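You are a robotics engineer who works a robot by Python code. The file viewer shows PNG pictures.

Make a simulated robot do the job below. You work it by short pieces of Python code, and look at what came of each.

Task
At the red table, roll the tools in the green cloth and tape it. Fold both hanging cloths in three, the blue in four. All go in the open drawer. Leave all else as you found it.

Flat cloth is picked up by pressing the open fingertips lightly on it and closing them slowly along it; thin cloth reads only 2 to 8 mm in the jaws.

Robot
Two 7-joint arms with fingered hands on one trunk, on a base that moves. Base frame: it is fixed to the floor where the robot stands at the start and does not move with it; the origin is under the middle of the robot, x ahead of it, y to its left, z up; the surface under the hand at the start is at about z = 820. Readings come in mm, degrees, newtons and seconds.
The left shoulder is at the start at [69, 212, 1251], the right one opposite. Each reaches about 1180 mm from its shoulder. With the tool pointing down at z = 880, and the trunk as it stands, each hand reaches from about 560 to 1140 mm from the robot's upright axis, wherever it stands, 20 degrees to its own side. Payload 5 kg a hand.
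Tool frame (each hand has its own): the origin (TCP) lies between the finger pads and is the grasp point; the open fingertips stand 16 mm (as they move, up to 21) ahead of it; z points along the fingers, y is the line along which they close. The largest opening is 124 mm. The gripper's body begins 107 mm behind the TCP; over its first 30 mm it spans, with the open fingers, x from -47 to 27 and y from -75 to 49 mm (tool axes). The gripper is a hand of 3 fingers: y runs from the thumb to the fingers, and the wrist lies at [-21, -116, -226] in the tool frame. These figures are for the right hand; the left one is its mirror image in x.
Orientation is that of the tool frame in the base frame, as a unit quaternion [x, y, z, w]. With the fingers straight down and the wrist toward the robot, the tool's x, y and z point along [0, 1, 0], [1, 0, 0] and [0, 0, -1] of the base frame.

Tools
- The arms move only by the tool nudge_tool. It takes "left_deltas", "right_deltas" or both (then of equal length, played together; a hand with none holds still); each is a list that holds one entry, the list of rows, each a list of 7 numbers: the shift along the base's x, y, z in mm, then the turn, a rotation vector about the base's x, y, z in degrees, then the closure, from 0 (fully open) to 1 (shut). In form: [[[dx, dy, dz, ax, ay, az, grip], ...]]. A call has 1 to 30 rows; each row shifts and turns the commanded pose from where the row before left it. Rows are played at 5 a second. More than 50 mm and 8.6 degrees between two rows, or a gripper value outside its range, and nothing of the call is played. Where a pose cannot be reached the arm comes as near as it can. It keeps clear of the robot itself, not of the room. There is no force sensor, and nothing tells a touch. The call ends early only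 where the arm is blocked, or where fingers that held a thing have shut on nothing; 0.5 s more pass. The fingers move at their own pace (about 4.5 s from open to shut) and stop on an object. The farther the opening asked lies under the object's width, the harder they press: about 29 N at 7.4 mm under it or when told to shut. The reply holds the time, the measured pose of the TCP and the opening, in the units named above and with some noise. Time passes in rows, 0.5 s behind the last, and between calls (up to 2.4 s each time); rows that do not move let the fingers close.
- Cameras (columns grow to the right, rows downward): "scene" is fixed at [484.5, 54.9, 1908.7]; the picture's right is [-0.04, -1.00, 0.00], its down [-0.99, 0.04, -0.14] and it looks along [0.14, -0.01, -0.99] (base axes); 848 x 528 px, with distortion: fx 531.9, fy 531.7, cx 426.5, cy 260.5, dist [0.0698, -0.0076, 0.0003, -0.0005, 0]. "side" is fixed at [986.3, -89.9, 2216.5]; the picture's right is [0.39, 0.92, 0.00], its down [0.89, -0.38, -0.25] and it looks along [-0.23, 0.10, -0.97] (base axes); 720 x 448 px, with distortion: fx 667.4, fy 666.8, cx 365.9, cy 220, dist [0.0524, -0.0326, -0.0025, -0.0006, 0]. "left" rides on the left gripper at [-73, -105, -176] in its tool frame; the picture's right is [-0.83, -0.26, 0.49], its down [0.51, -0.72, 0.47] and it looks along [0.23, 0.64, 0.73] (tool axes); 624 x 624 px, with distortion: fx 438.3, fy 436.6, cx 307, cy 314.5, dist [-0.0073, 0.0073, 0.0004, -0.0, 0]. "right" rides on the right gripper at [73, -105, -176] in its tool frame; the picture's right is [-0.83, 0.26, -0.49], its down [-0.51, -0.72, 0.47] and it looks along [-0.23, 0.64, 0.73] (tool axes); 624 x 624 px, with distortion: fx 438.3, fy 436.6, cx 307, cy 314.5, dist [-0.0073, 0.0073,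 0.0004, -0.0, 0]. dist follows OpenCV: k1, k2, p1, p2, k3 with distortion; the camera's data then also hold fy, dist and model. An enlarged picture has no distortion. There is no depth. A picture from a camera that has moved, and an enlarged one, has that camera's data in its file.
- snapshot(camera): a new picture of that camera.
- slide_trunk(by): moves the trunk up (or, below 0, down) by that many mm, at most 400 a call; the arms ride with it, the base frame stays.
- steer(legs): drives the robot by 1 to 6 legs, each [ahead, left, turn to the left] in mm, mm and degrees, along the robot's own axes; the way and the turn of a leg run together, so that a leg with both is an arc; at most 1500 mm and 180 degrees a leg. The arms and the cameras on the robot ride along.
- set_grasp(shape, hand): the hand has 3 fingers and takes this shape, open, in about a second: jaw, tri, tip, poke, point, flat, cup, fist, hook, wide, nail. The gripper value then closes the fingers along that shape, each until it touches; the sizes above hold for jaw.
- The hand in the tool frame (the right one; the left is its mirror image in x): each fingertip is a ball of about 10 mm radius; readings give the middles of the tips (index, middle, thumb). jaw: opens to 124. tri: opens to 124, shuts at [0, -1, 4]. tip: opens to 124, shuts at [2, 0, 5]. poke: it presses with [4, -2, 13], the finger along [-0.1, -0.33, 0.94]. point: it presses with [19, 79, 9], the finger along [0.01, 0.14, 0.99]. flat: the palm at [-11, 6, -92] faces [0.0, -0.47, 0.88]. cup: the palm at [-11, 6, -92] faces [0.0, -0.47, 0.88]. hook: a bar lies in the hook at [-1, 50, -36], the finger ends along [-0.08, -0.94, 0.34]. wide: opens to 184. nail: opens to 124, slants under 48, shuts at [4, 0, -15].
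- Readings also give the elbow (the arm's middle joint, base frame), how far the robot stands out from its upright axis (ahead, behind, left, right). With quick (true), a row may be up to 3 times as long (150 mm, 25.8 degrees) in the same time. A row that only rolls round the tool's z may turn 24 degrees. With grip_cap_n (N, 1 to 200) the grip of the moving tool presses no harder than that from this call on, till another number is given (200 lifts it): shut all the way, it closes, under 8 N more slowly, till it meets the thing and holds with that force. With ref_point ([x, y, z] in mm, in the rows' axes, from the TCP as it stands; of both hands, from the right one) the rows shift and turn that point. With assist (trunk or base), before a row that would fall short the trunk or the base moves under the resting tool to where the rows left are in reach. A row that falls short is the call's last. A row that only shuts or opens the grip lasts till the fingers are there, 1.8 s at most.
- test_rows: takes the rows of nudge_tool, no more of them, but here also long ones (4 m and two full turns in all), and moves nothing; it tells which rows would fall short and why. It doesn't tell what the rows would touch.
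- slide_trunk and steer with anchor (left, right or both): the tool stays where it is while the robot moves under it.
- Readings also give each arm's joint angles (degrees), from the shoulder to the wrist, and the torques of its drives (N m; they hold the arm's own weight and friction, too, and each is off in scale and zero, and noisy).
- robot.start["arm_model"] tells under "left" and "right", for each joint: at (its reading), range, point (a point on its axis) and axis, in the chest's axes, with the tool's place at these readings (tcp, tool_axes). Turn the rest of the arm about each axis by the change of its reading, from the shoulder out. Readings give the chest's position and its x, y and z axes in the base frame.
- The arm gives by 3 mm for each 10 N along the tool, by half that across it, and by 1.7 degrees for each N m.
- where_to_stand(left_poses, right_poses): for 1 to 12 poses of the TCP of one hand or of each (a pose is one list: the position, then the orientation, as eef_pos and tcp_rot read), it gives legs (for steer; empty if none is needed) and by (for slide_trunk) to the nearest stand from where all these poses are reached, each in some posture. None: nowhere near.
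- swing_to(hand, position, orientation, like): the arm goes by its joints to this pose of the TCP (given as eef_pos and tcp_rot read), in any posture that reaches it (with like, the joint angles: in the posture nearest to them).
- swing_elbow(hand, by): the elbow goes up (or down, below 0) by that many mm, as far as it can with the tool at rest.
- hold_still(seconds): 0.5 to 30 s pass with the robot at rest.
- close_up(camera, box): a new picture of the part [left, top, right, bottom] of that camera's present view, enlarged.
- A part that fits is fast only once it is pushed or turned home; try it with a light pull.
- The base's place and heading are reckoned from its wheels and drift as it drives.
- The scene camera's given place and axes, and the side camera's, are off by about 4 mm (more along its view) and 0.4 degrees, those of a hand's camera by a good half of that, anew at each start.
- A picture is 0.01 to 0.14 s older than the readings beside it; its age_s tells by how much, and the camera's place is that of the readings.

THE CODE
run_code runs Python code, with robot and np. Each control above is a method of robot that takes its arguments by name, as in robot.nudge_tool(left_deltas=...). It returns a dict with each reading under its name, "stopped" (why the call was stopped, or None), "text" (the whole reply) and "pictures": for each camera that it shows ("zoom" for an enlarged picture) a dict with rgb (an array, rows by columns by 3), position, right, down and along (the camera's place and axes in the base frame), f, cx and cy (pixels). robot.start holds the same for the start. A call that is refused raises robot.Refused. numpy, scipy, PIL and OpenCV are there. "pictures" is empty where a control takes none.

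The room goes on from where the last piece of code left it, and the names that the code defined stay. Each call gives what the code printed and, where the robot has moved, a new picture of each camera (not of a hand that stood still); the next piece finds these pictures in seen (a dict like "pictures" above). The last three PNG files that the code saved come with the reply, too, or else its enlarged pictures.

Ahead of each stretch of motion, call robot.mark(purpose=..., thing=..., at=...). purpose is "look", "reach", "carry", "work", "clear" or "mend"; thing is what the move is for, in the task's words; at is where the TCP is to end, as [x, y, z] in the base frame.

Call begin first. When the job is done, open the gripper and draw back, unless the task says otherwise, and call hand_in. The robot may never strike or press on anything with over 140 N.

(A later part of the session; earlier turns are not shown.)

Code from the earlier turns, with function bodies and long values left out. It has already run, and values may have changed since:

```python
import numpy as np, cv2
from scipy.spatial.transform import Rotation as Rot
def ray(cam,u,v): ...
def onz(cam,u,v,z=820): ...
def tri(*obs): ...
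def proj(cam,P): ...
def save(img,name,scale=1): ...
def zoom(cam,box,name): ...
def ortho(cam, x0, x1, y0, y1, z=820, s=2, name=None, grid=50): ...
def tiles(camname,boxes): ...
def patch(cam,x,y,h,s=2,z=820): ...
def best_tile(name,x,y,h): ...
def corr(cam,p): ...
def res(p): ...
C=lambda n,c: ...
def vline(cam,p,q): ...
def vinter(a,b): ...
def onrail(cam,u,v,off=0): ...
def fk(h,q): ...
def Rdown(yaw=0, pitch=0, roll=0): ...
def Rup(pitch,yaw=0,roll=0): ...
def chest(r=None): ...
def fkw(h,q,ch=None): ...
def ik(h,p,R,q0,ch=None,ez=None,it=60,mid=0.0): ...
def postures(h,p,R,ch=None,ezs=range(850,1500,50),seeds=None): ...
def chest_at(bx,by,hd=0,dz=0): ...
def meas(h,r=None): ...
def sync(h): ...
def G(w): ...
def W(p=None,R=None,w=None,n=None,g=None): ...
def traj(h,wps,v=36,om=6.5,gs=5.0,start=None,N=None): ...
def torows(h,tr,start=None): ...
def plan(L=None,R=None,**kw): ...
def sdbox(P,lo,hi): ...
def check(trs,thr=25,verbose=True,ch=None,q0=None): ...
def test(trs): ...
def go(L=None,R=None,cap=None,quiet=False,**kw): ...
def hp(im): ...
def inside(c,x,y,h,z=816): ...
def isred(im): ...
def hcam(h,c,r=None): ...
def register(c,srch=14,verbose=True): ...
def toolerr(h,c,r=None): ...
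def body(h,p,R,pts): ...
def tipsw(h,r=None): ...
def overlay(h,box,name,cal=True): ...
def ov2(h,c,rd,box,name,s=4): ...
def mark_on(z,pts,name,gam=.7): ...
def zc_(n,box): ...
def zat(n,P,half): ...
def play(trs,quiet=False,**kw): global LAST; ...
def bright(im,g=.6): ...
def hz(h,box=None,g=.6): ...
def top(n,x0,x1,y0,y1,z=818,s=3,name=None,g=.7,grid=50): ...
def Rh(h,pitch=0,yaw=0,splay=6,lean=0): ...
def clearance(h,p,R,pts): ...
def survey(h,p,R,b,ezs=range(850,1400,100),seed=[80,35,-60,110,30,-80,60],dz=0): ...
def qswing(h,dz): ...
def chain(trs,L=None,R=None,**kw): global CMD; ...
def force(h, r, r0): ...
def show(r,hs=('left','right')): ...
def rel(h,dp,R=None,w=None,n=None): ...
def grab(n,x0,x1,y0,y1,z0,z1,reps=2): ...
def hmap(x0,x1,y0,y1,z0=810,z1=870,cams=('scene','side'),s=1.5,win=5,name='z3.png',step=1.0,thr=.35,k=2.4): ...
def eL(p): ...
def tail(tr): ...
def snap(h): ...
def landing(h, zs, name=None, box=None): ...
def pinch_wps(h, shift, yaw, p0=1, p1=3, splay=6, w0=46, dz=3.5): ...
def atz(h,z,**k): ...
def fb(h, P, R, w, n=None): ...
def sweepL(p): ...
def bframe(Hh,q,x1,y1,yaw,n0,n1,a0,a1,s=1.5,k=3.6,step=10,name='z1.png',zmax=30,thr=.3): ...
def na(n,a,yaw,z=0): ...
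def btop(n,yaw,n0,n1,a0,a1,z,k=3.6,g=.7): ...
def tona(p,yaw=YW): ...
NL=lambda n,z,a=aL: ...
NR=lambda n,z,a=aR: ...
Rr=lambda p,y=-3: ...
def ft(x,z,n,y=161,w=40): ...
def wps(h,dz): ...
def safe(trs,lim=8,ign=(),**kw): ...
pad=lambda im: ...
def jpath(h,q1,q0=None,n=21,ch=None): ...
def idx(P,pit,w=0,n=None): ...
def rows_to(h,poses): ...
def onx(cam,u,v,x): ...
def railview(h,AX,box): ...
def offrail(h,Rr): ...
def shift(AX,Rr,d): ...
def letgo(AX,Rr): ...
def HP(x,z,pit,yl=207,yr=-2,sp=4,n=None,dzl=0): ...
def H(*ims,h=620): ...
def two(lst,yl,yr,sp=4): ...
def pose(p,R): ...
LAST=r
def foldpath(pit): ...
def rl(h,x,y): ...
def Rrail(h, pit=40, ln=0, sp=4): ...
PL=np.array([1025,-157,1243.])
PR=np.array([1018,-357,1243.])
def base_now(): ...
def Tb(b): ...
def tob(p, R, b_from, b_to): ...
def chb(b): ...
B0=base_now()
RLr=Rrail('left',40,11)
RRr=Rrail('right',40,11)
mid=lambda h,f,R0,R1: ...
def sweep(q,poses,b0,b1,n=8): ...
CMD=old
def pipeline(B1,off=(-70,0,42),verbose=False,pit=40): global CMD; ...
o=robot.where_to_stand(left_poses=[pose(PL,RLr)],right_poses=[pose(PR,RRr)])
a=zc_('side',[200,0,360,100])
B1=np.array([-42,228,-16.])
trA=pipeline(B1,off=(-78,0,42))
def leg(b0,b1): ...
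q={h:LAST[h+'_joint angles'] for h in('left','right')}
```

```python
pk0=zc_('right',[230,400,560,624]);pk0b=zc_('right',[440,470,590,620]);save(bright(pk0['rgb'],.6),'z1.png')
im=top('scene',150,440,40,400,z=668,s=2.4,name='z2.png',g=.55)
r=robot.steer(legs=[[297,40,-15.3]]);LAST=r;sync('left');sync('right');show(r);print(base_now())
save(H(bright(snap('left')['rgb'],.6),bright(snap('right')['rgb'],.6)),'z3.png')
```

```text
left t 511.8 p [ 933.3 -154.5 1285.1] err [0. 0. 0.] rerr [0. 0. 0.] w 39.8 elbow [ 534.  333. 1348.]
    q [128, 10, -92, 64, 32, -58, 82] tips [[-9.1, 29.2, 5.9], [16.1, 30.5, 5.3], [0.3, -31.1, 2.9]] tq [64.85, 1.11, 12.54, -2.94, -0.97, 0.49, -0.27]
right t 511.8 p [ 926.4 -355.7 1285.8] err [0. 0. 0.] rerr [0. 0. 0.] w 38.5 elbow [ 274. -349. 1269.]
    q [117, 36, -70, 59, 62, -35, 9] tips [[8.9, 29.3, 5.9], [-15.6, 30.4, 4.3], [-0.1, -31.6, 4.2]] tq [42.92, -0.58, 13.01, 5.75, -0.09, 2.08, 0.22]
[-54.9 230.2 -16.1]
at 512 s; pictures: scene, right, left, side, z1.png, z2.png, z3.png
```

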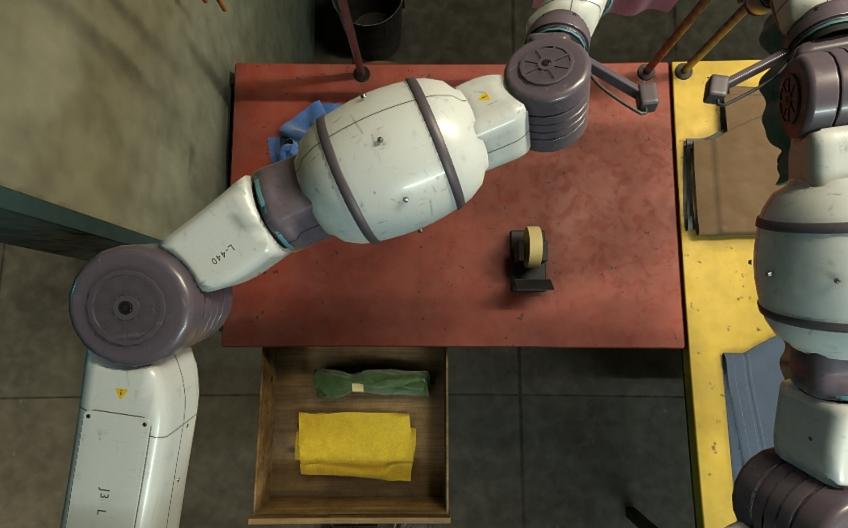

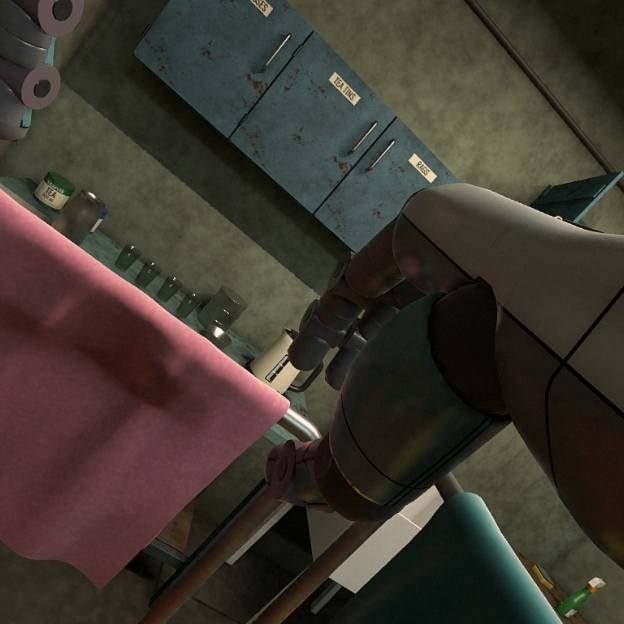

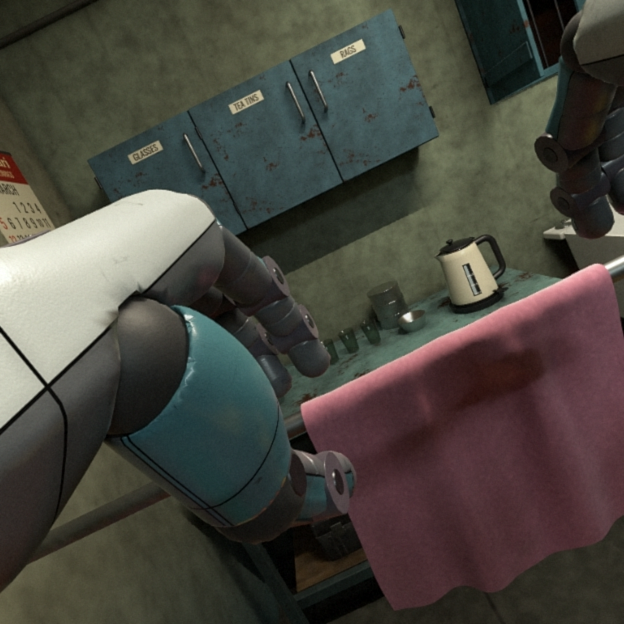

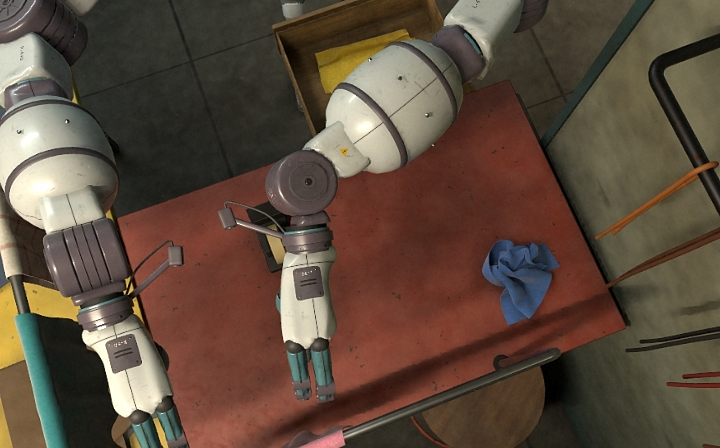

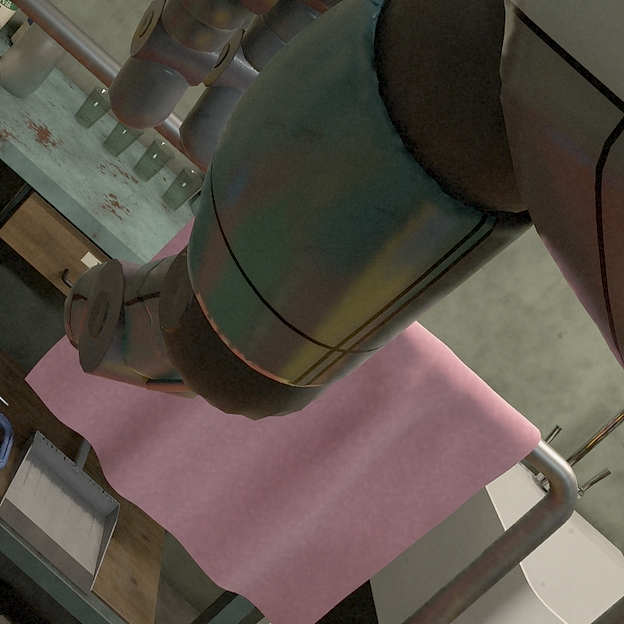

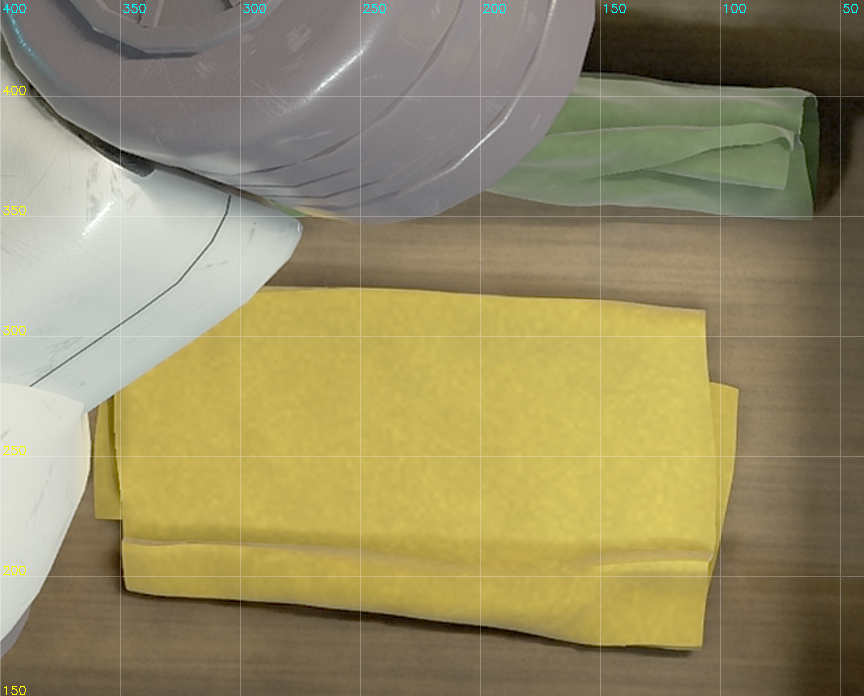

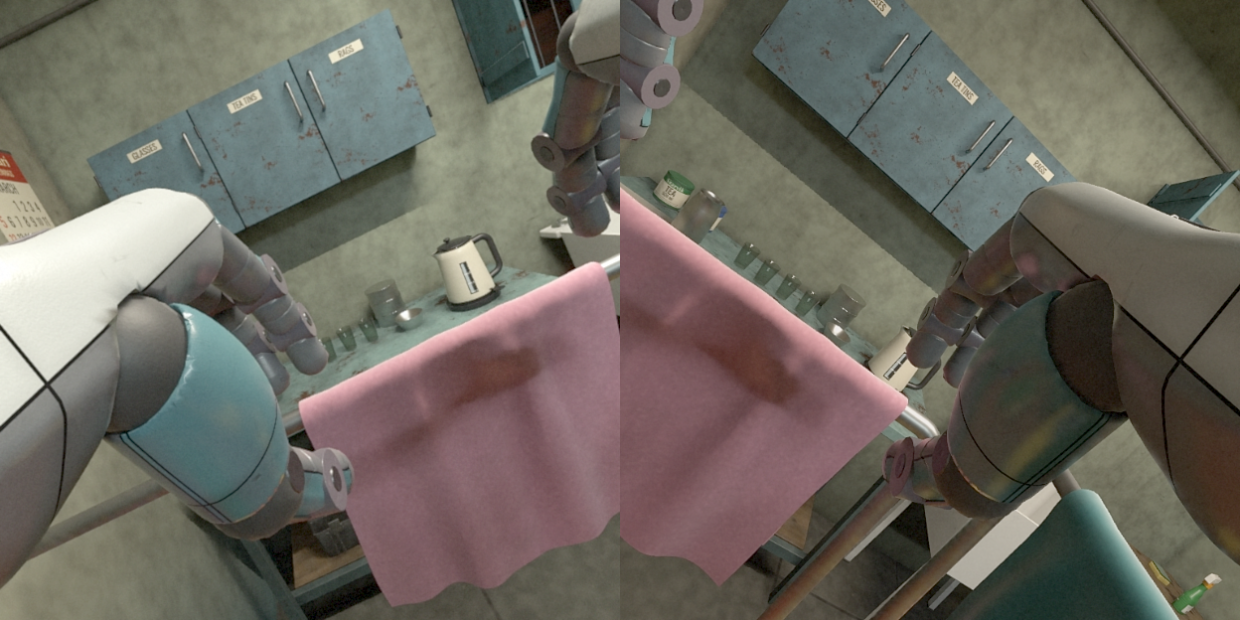

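```python
l1=zc_('left',[265,375,345,455]);l2=zc_('left',[564,235,624,295]);r1=zc_('right',[255,375,335,455]);s1=zc_('side',[300,398,380,448])
save(H(bright(l1['rgb'],.55),bright(l2['rgb'],.6),h=624),'z1.png');save(bright(r1['rgb'],.55),'z2.png');save(bright(s1['rgb'],.7),'z3.png')
```

```text
at 512 s; pictures: z1.png, z2.png, z3.png
```

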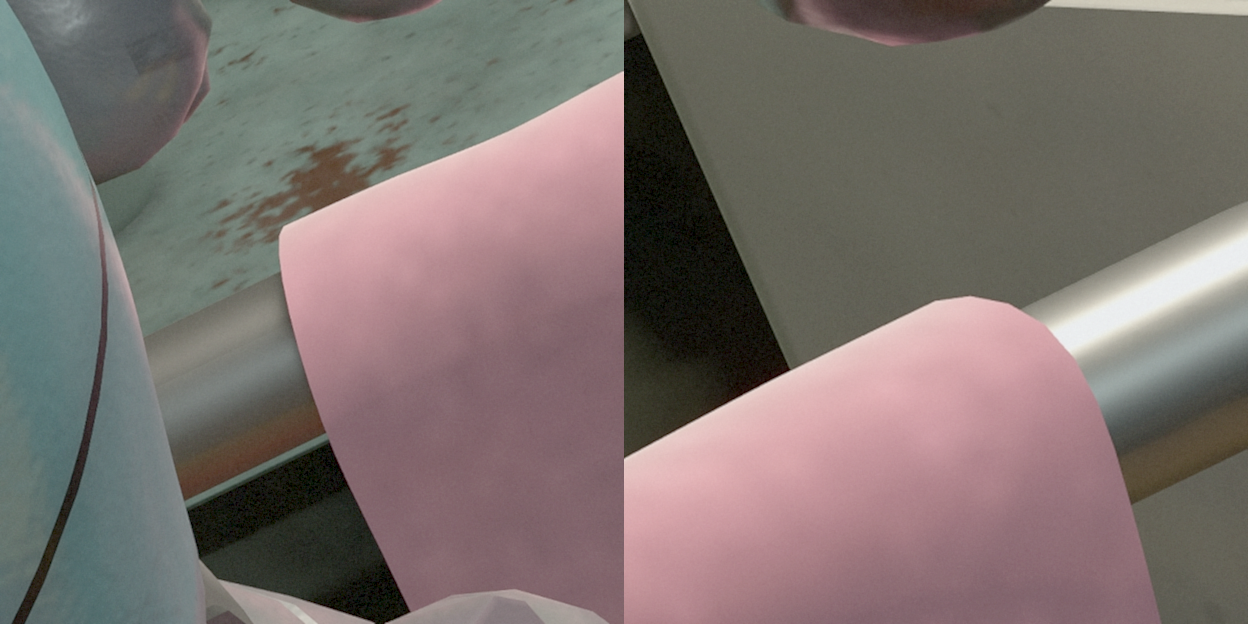

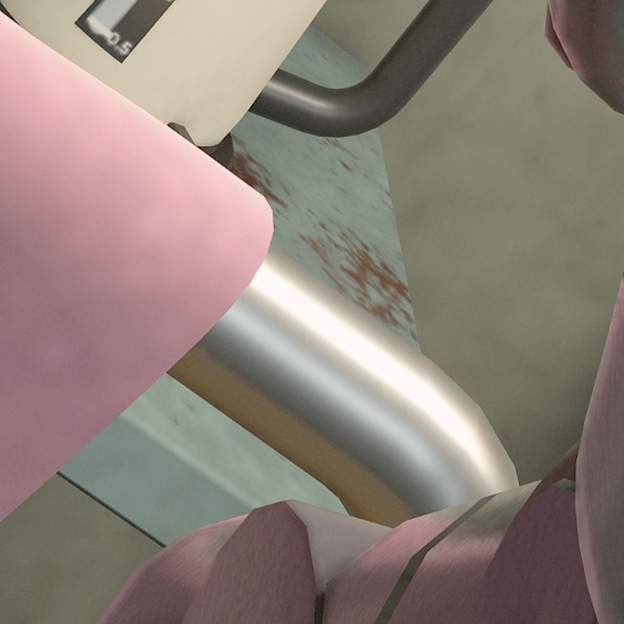

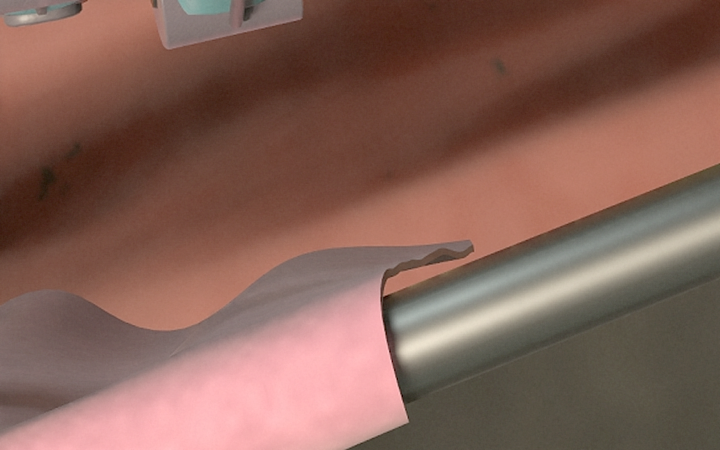

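```python
def railpt(c,top,bot,dirv):
    # axis from the two silhouette lines (points top/bot, common image direction dirv), diameter 16
    o,a=ray(c,*top);_,a2=ray(c,top[0]+dirv[0],top[1]+dirv[1]);_,b=ray(c,*bot);_,b2=ray(c,bot[0]+dirv[0],bot[1]+dirv[1])
    d=np.array([np.sin(np.radians(2.2)),np.cos(np.radians(2.2)),0])
    pa=a-d*(a@d);pb=b-d*(b@d);pa/=np.linalg.norm(pa);pb/=np.linalg.norm(pb)
    ang=np.arccos(pa@pb);dist=8/np.sin(ang/2);m=(a+b);m/=np.linalg.norm(m);mp=np.linalg.norm(m-d*(m@d))
    return (o+m*dist/mp).round(1)
print('L by dia',railpt(l1,(281,272),(327,432),(-100,48)))
print('L tri side',tri((l1,303,352),(s1,393,350)),'on z1236',onz(l1,303,352,1236).round(1))
print('R by dia',railpt(r1,(268,250),(167,372),(100,70)),'on z1237',onz(r1,222,309,1237).round(1))
print('R from left cam by dia',railpt(l2,(396,308),(509,503),(100,-46)),onz(l2,440,410,1236).round(1))
print('R tri',tri((r1,222,309),(l2,440,410)))
cl=hcam('left',snap('left'));cr=hcam('right',snap('right'))
print('front hem L corner',onx(cl,394,610,1022),'R corner',onx(cr,101,589,1012))
```

```text
L by dia [1050.8 -137.2 1229. ]
L tri side (array([1030.4, -143.6, 1238.9]), [4.3, 4.3]) on z1236 [1035.6 -138.7 1236. ]
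R by dia [1048.3 -406.6 1223.9] on z1237 [1017.7 -392.6 1237. ]
R from left cam by dia [1036.8 -392.2 1231.3] [1026.9 -384.  1236. ]
R tri (array([1075. , -419.2, 1213.3]), [0.0, 0.0])
front hem L corner [1022.         -132.95624634 1062.116215  ] R corner [1012.         -377.98707577 1036.30520489]
at 512 s; pictures: none, as the robot has not moved
```

```python
RLr=Rh('left',40,-2,4,11);RRr=Rh('right',40,-2,4,-8)
AXL=np.array([1034.8,-160,1236.]);AXR=np.array([1021,-370,1236.])
tr=plan(L=[W(AXL-RLr[:,2]*45,RLr,40)],R=[W(AXR-RRr[:,2]*45,RRr,40)],v=22);safe(tr,thr=50);r=play(tr)
l3,il=railview('left',AXL,[240,330,400,490]);r3,ir=railview('right',AXR,[220,330,380,490]);save(H(il,ir,h=624),'z1.png')
s2=zc_('side',[130,330,380,448]);save(bright(s2['rgb'],.7),'z2.png')
```

```text
left N 6 near: {} unreach [] elbow [ 527.  288. 1329.] q [125.   5. -94.  48.  30. -48.  79.]
right N 6 near: {'sidecloth': (40, 'fore', 0)} unreach [] elbow [ 331. -288. 1271.] q [117.  26. -69.  40.  69. -27.  -4.]
arm-arm (54, 'cam', 'cam', 1)
left t 513.5 p [1006.9 -150.7 1269.8] err [-0.3 -0.2 -0.4] rerr [ 0.1  0.2 -0.2] w 39.8 elbow [ 528.  288. 1328.]
    q [125, 5, -94, 48, 30, -48, 78] tips [[-9.1, 29.2, 5.9], [16.1, 30.5, 5.3], [0.3, -31.1, 2.9]] tq [68.23, 2.64, 10.21, -2.34, -0.89, 0.48, -0.23]
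right t 513.5 p [ 991.9 -362.4 1269.6] err [-0.4  0.3 -0.3] rerr [ 0.1 -0.   0.1] w 38.5 elbow [ 331. -289. 1268.]
    q [116, 26, -68, 40, 68, -27, -4] tips [[8.9, 29.3, 5.9], [-15.6, 30.4, 4.3], [-0.1, -31.6, 4.2]] tq [45.77, 0.53, 10.33, 6.95, 0.16, 2.25, 0.29]
at 514 s; pictures: scene, right, left, side, z1.png, z2.png
```

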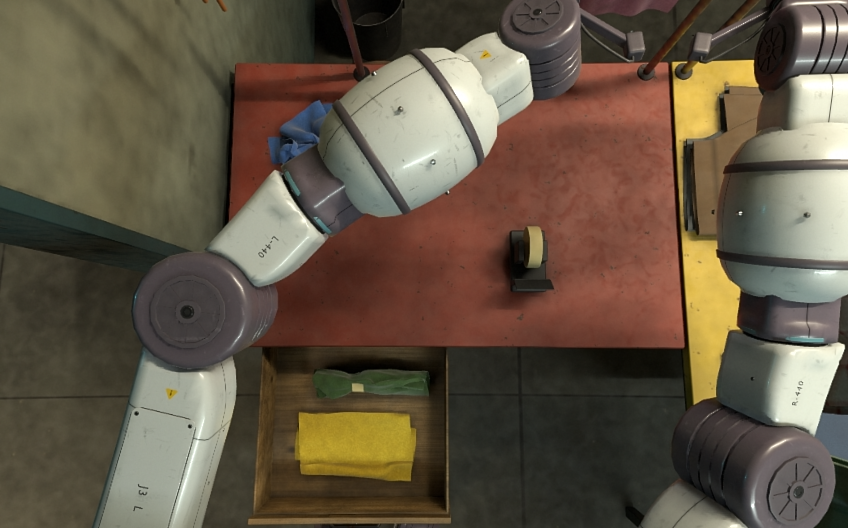

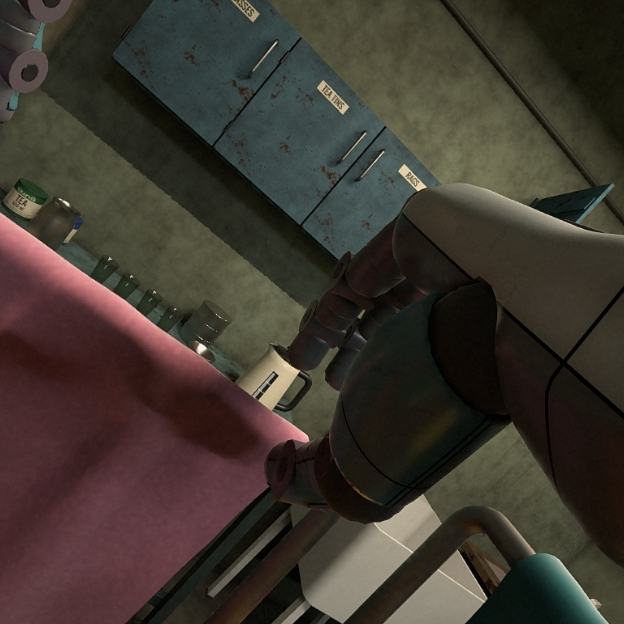

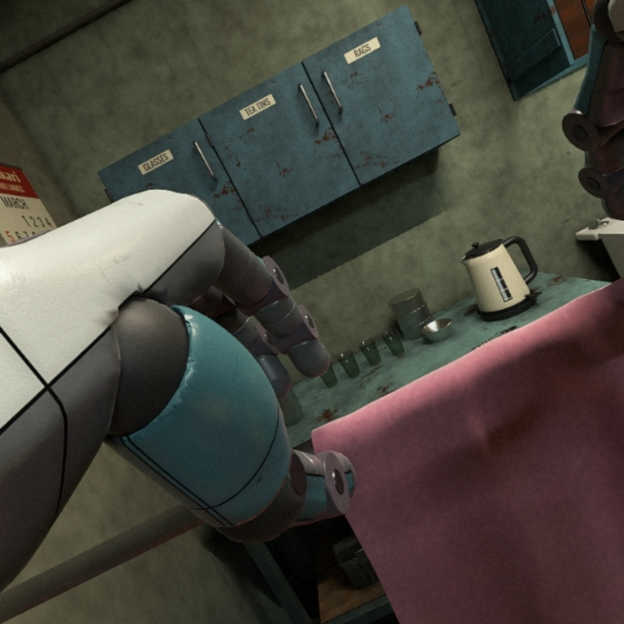

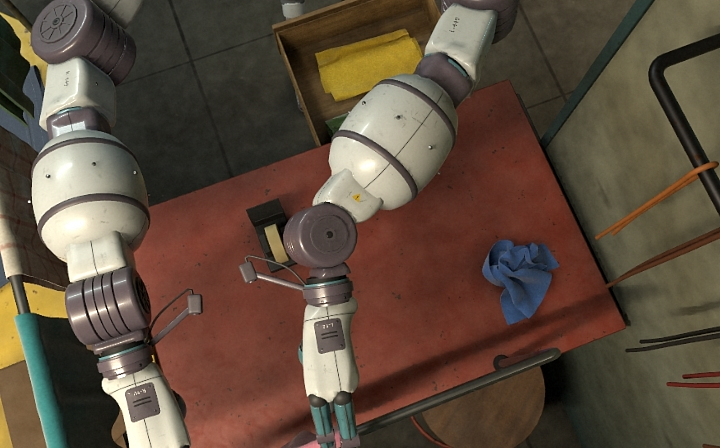

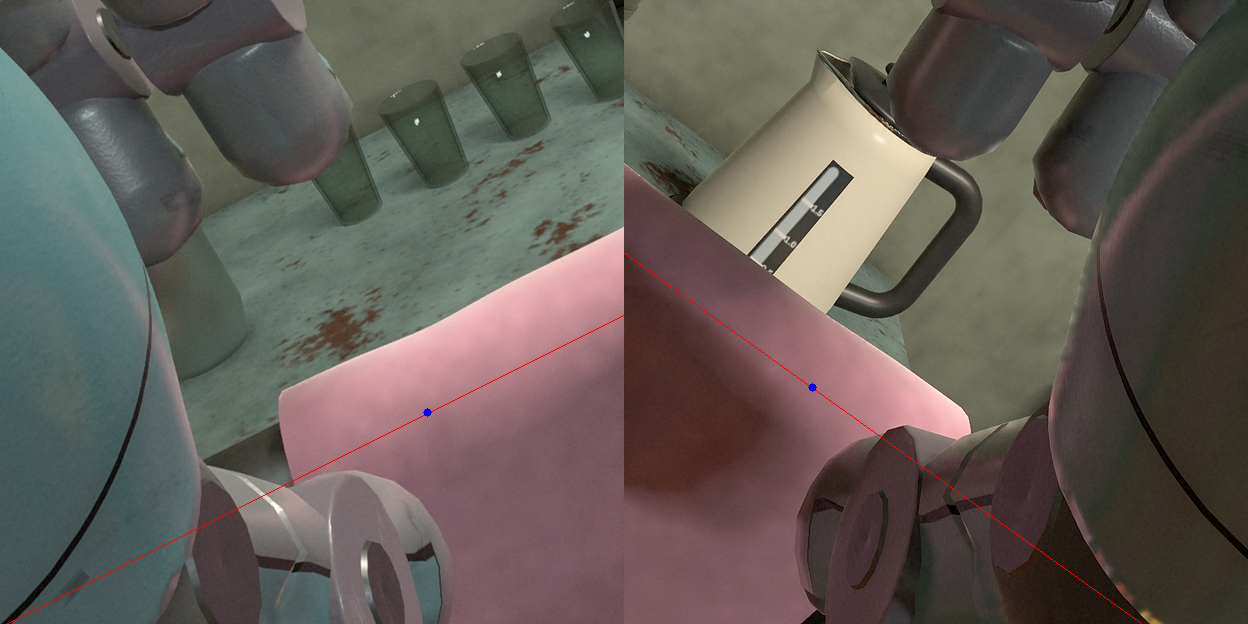

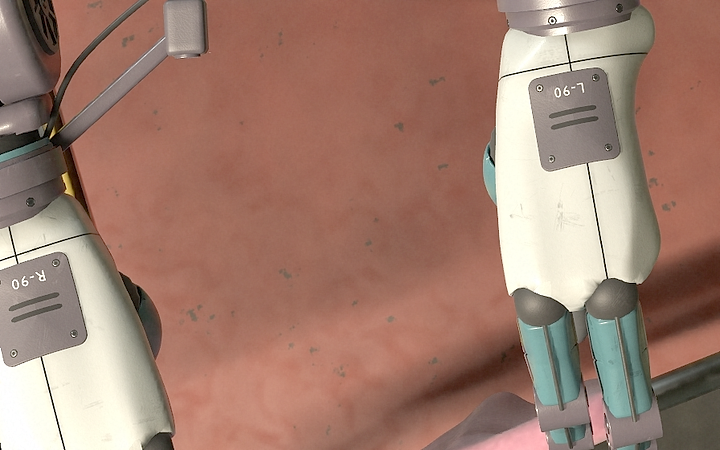

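```python
print(tri((l1,283,228),(l3,281,392)),tri((r1,268,200),(r3,341,412)))
tr=plan(L=[W(AXL-RLr[:,2]*11,RLr,40,n=4)],R=[W(AXR-RRr[:,2]*11,RRr,40,n=4)]);safe(tr,thr=50);r=play(tr)
l4,il=railview('left',AXL,[240,330,400,490]);r4,ir=railview('right',AXR,[220,330,380,490]);save(H(il,ir,h=624),'z1.png')
```

```text
(array([1047.7, -141.3, 1243.3]), [0.3, 0.3]) (array([1014.8, -387.3, 1248.9]), [0.4, 0.4])
left N 4 near: {'rail': (45, 'thumb', 3)} unreach [] elbow [ 521.  261. 1311.] q [123.   1. -94.  40.  30. -44.  78.]
right N 4 near: {'postR': (35, 'fing', 3), 'rail': (48, 'fing', 3)} unreach [] elbow [ 356. -253. 1266.] q [116.  21. -65.  30.  76. -24. -17.]
arm-arm (53, 'cam', 'cam', 3)
left t 514.9 p [1027.7 -158.4 1244.5] err [-0.3 -0.7  0.1] rerr [ 0.1  0.  -0.2] w 39.8 elbow [ 522.  260. 1309.]
    q [123, 1, -93, 40, 30, -44, 77] tips [[-9.1, 29.2, 5.9], [16.1, 30.5, 5.3], [0.3, -31.1, 2.9]] tq [69.11, 2.04, 9.03, -2.1, -0.75, 0.55, -0.21]
right t 514.9 p [1013.7 -368.1 1244. ] err [-0.3  0.1 -0.3] rerr [ 0.1 -0.   0.1] w 38.5 elbow [ 356. -253. 1265.]
    q [116, 21, -65, 30, 76, -25, -17] tips [[8.9, 29.3, 5.9], [-15.6, 30.4, 4.3], [-0.1, -31.6, 4.2]] tq [47.56, 0.26, 7.64, 9.56, 0.49, 2.26, 0.31]
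at 515 s; pictures: scene, right, left, side, z1.png
```

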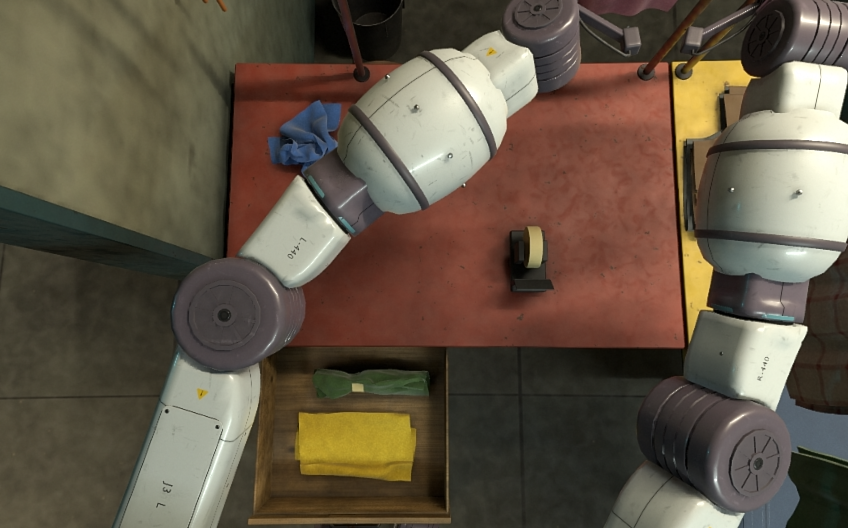

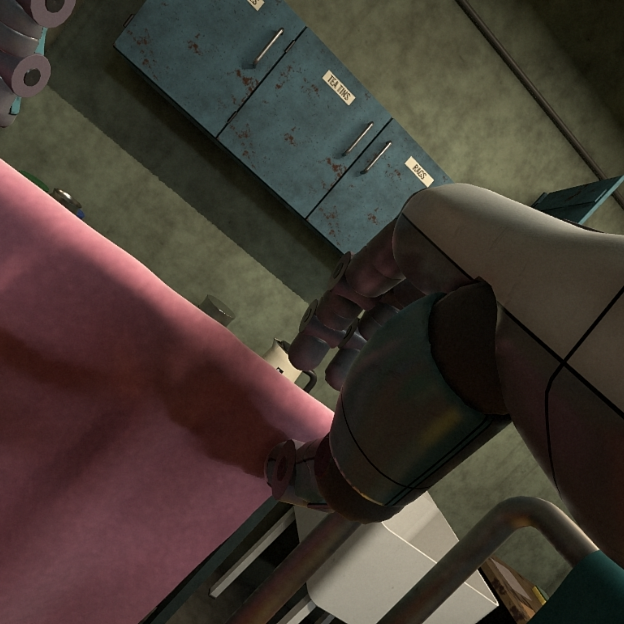

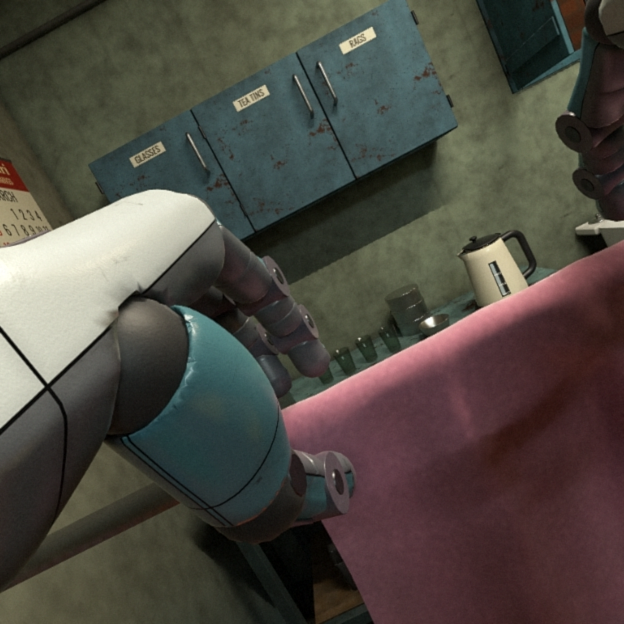

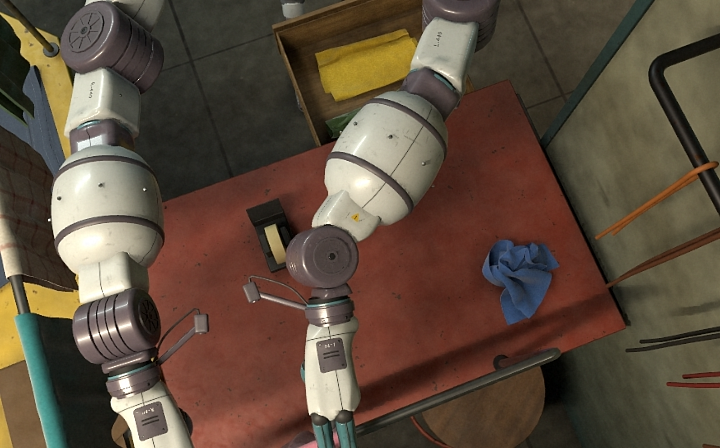

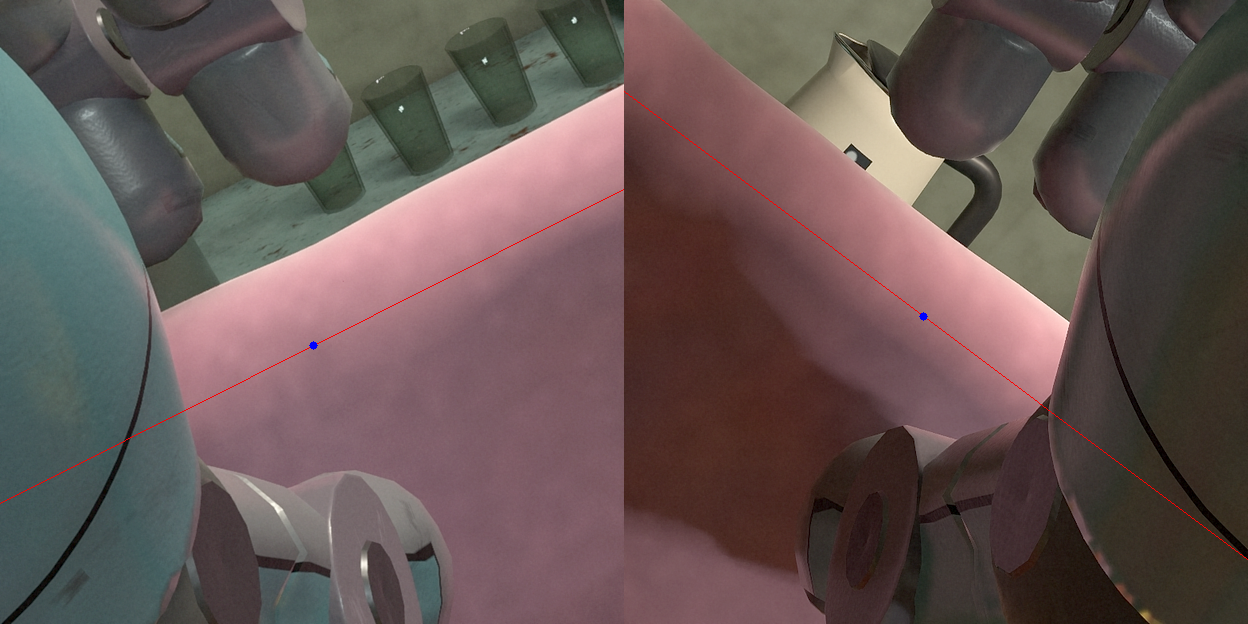

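```python
print('kink',tri((l1,520,128),(l3,438,322),(l4,312,245)),tri((l3,438,322),(l4,312,245)))
def sil(views,y,rad=12.):
    A=[];b=[]
    for c,p1,p2 in views:
        o,a=ray(c,*p1);_,a2=ray(c,*p2);n=np.cross(a,a2);n/=np.linalg.norm(n)
        if n[2]<0:n=-n
        A.append([n[0],n[2]]);b.append(n@o-n[1]*y-rad)
    A=np.array(A);b=np.array(b);x=np.linalg.lstsq(A,b,rcond=None)[0];return x.round(1),(A@x-b).round(2)
print('L',sil([(l1,(283,228),(520,128)),(l3,(281,392),(438,322)),(l4,(162,311),(312,245))],-155))
print('R',sil([(r1,(0,20),(250,187)),(r3,(150,270),(335,405)),(r4,(260,178),(445,322))],-370))
for h,AX,Rr in(('left',AXL,RLr),('right',AXR,RRr)):
    print(h,(Rr.T@(AX-meas(h)[0])).round(1))
```

```text
kink (array([1020.9, -167.2, 1253.1]), [0.6, 0.7, 0.2]) (array([1020.8, -167.4, 1253.4]), [0.4, 0.4])
L (array([1017.9, 1242.2]), array([ 0.46, -0.39, -0.07]))
R (array([1011.9, 1237.2]), array([ 0.06, -0.08,  0.02]))
left [ 0.8  0.1 11.2]
right [-0.1  0.4 11. ]
at 515 s; pictures: none, as the robot has not moved
```

```python
G4=tri((pk0,187,180),(cr,189,302));print('glass',G4,tri((pk0,156,158),(cr,169,288)))
for a,b in [((417,121),(401,108)),((499,74),(485,61)),((587,35),(573,20))]:
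    o,d=ray(l3,*a);P=o+d*(G4[0][0]-o[0])/d[0];print(P.round(),proj(l4,P)[0].round(1),b)
print('kettle')
for a,b in [((819-624,50),(835-624,32)),((834-624,161),(849-624,145))]:
    o,d=ray(r3,*a);P=o+d*(G4[0][0]-o[0])/d[0];print(P.round(),proj(r4,P)[0].round(1),b)
l5=zc_('left',[290,430,410,550]);r5=zc_('right',[215,415,335,535]);save(H(bright(l5['rgb'],.5),bright(r5['rgb'],.5),h=624),'z1.png')
s3=zc_('side',[270,380,380,448]);save(bright(s3['rgb'],.7),'z2.png')
```

```text
glass (array([2294.7, -404.7,  864.6]), [7.2, 7.2]) (array([2303.3, -321.6,  856.4]), [3.9, 3.9])
[2295. -209.  879.] [401.2 109.2] (401, 108)
[2295. -294.  883.] [484.5  61.4] (485, 61)
[2295. -382.  877.] [573.9  21.7] (573, 20)
kettle
[2295. -738.  998.] [211.8  35.1] (211, 32)
[2295. -822.  922.] [226.7 148.2] (225, 145)
at 515 s; pictures: z1.png, z2.png
```

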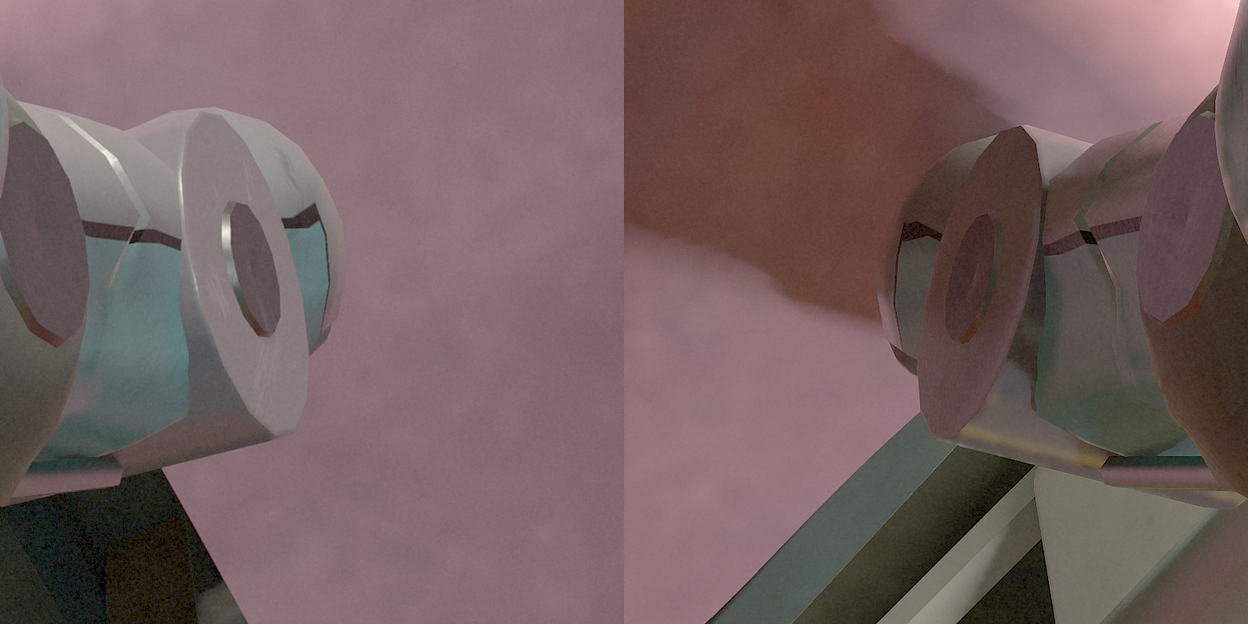

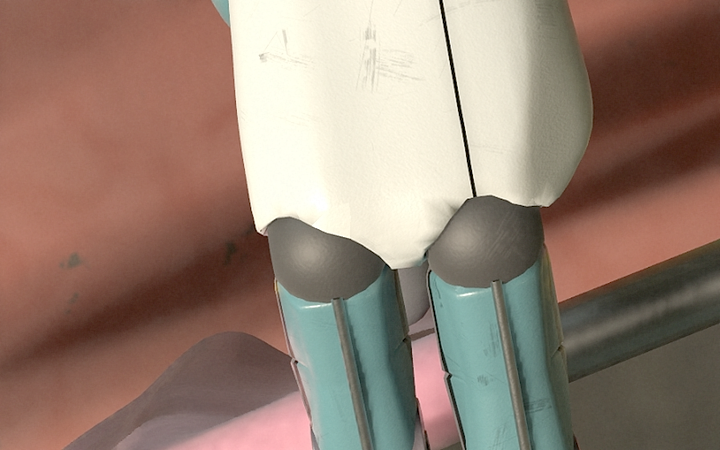

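```python
tr=plan(L=[rel('left',[-4,0,0],None,30,n=3),rel('left',[-4,0,0],None,16,n=5),W(n=2)],R=[rel('right',[-4,0,0],None,30,n=3),rel('right',[-4,0,0],None,16,n=5),W(n=2)])
r=play(tr,grip_cap_n=5)
l5,il=hz('left',[240,330,400,490]);r5,ir=hz('right',[220,330,380,490]);save(H(il,ir,h=624),'z1.png')
```

```text
left t 519.9 p [1023.2 -157.8 1245.5] err [-0.8 -0.1  1.1] rerr [ 0.  -0.  -0.2] w 20.3 elbow [ 523.  265. 1310.]
    q [123, 2, -93, 42, 29, -45, 77] tips [[-8.9, 18.5, 4.3], [16.0, 18.1, 4.0], [0.0, -16.4, 2.1]] tq [66.65, -0.07, 9.15, -1.92, -0.36, 0.49, -0.25]
right t 519.9 p [1009.  -368.  1244.8] err [-1.   0.2  0.5] rerr [ 0.1  0.  -0.1] w 15.6 elbow [ 350. -262. 1262.]
    q [115, 22, -65, 32, 74, -25, -14] tips [[7.3, 17.8, 5.0], [-15.1, 15.1, 5.2], [1.0, -19.0, 3.4]] tq [47.69, -0.37, 8.99, 9.0, 0.27, 2.83, 0.29]
at 520 s; pictures: scene, right, left, side, z1.png
```

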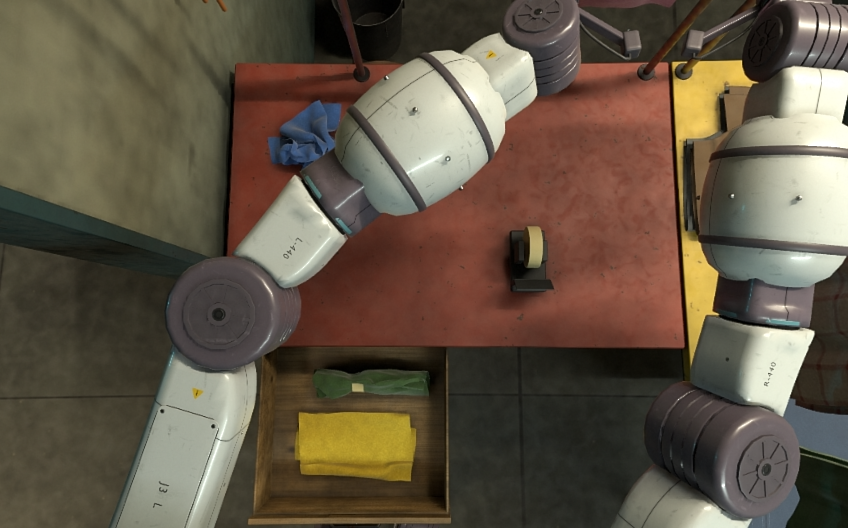

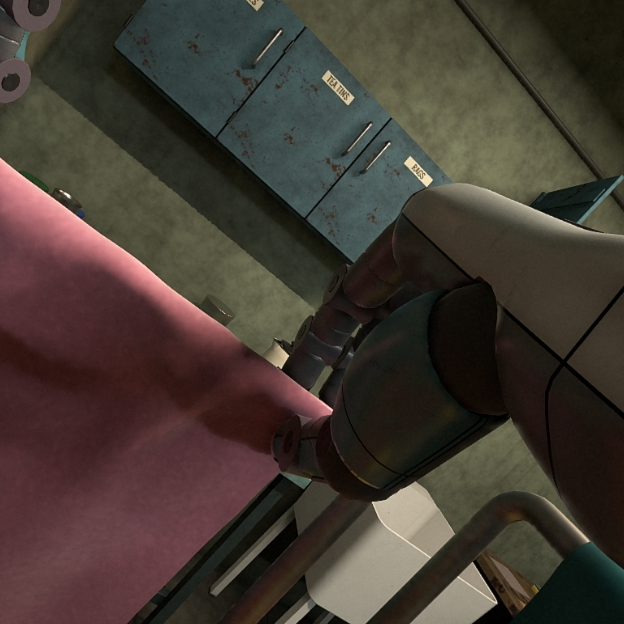

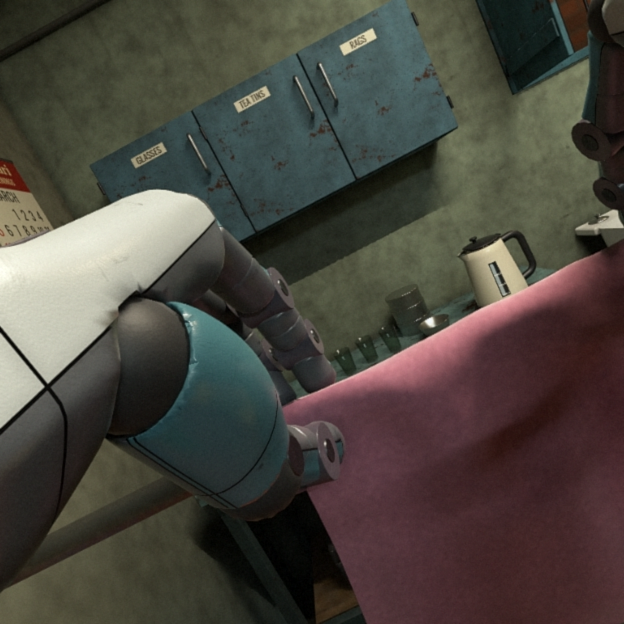

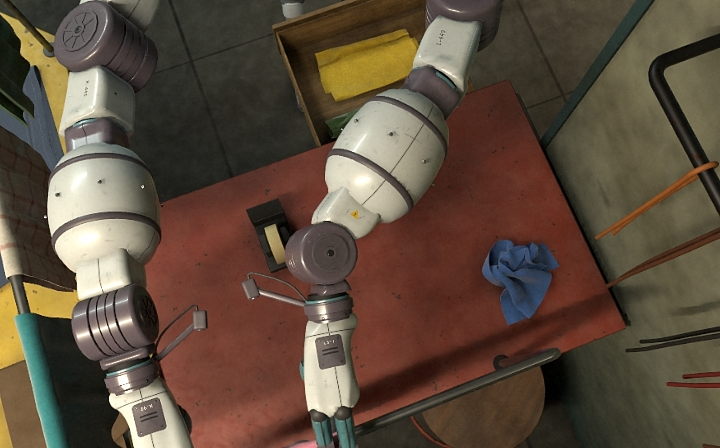

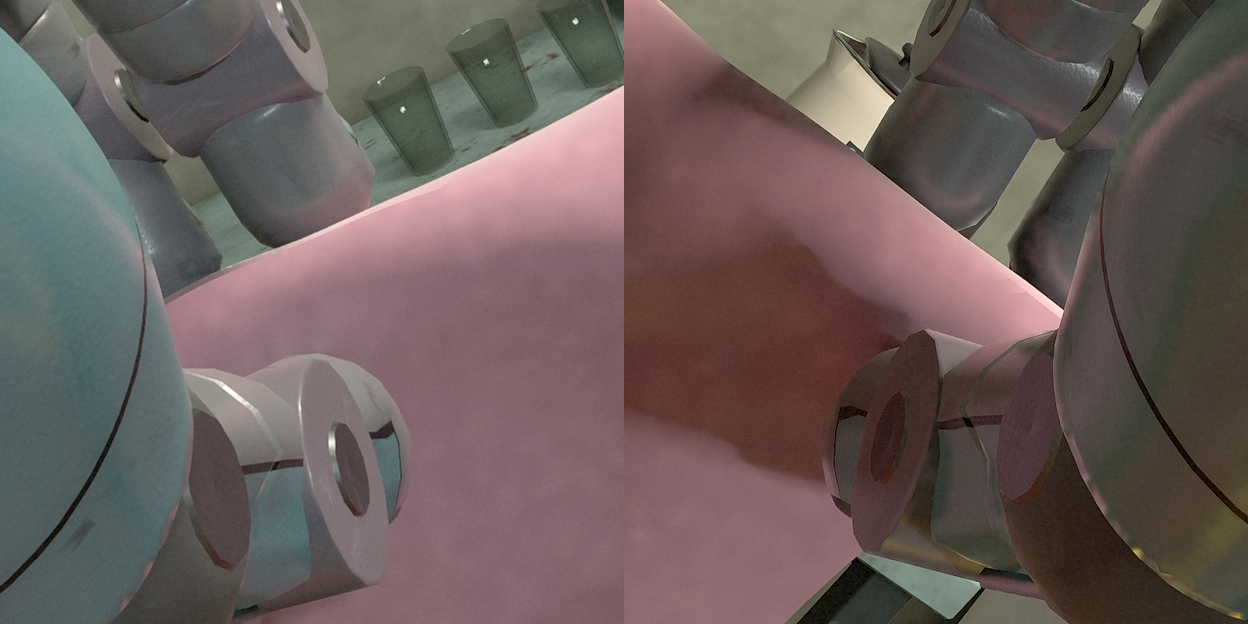

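```python
zl_=RLr[:,2];zr_=RRr[:,2]
tr=plan(L=[rel('left',zl_*0,None,27,n=3),rel('left',zl_*6+RLr[:,1]*.7,None,27,n=2.5),W(None,None,12,n=4),W(n=1)],R=[rel('right',zr_*0,None,27,n=3),rel('right',zr_*6.5-RRr[:,1]*.7,None,27,n=2.5),W(None,None,12,n=4),W(n=1)])
r=play(tr,grip_cap_n=5)
l5,il=hz('left',[240,330,400,490]);r5,ir=hz('right',[220,330,380,490]);save(H(il,ir,h=624),'z1.png')
```

```text
left t 525.8 p [1027.9 -159.5 1240.8] err [-0.4 -0.5  0.5] rerr [ 0.1  0.  -0.2] w 17.2 elbow [ 522.  259. 1307.]
    q [123, 1, -93, 40, 29, -44, 77] tips [[-8.8, 19.4, 5.2], [15.7, 18.2, 5.9], [-0.2, -17.6, 3.2]] tq [69.26, 0.68, 9.23, -2.25, -0.73, 0.65, -0.28]
right t 525.8 p [1013.4 -369.4 1239.8] err [-0.2 -0.1  0.9] rerr [ 0.1  0.  -0.1] w 16.9 elbow [ 356. -254. 1262.]
    q [115, 21, -64, 30, 76, -24, -17] tips [[9.1, 16.3, 5.5], [-14.8, 17.0, 4.3], [0.3, -19.4, 3.7]] tq [47.98, -0.43, 7.62, 9.37, 0.39, 2.25, 0.21]
at 526 s; pictures: scene, right, left, side, z1.png
```

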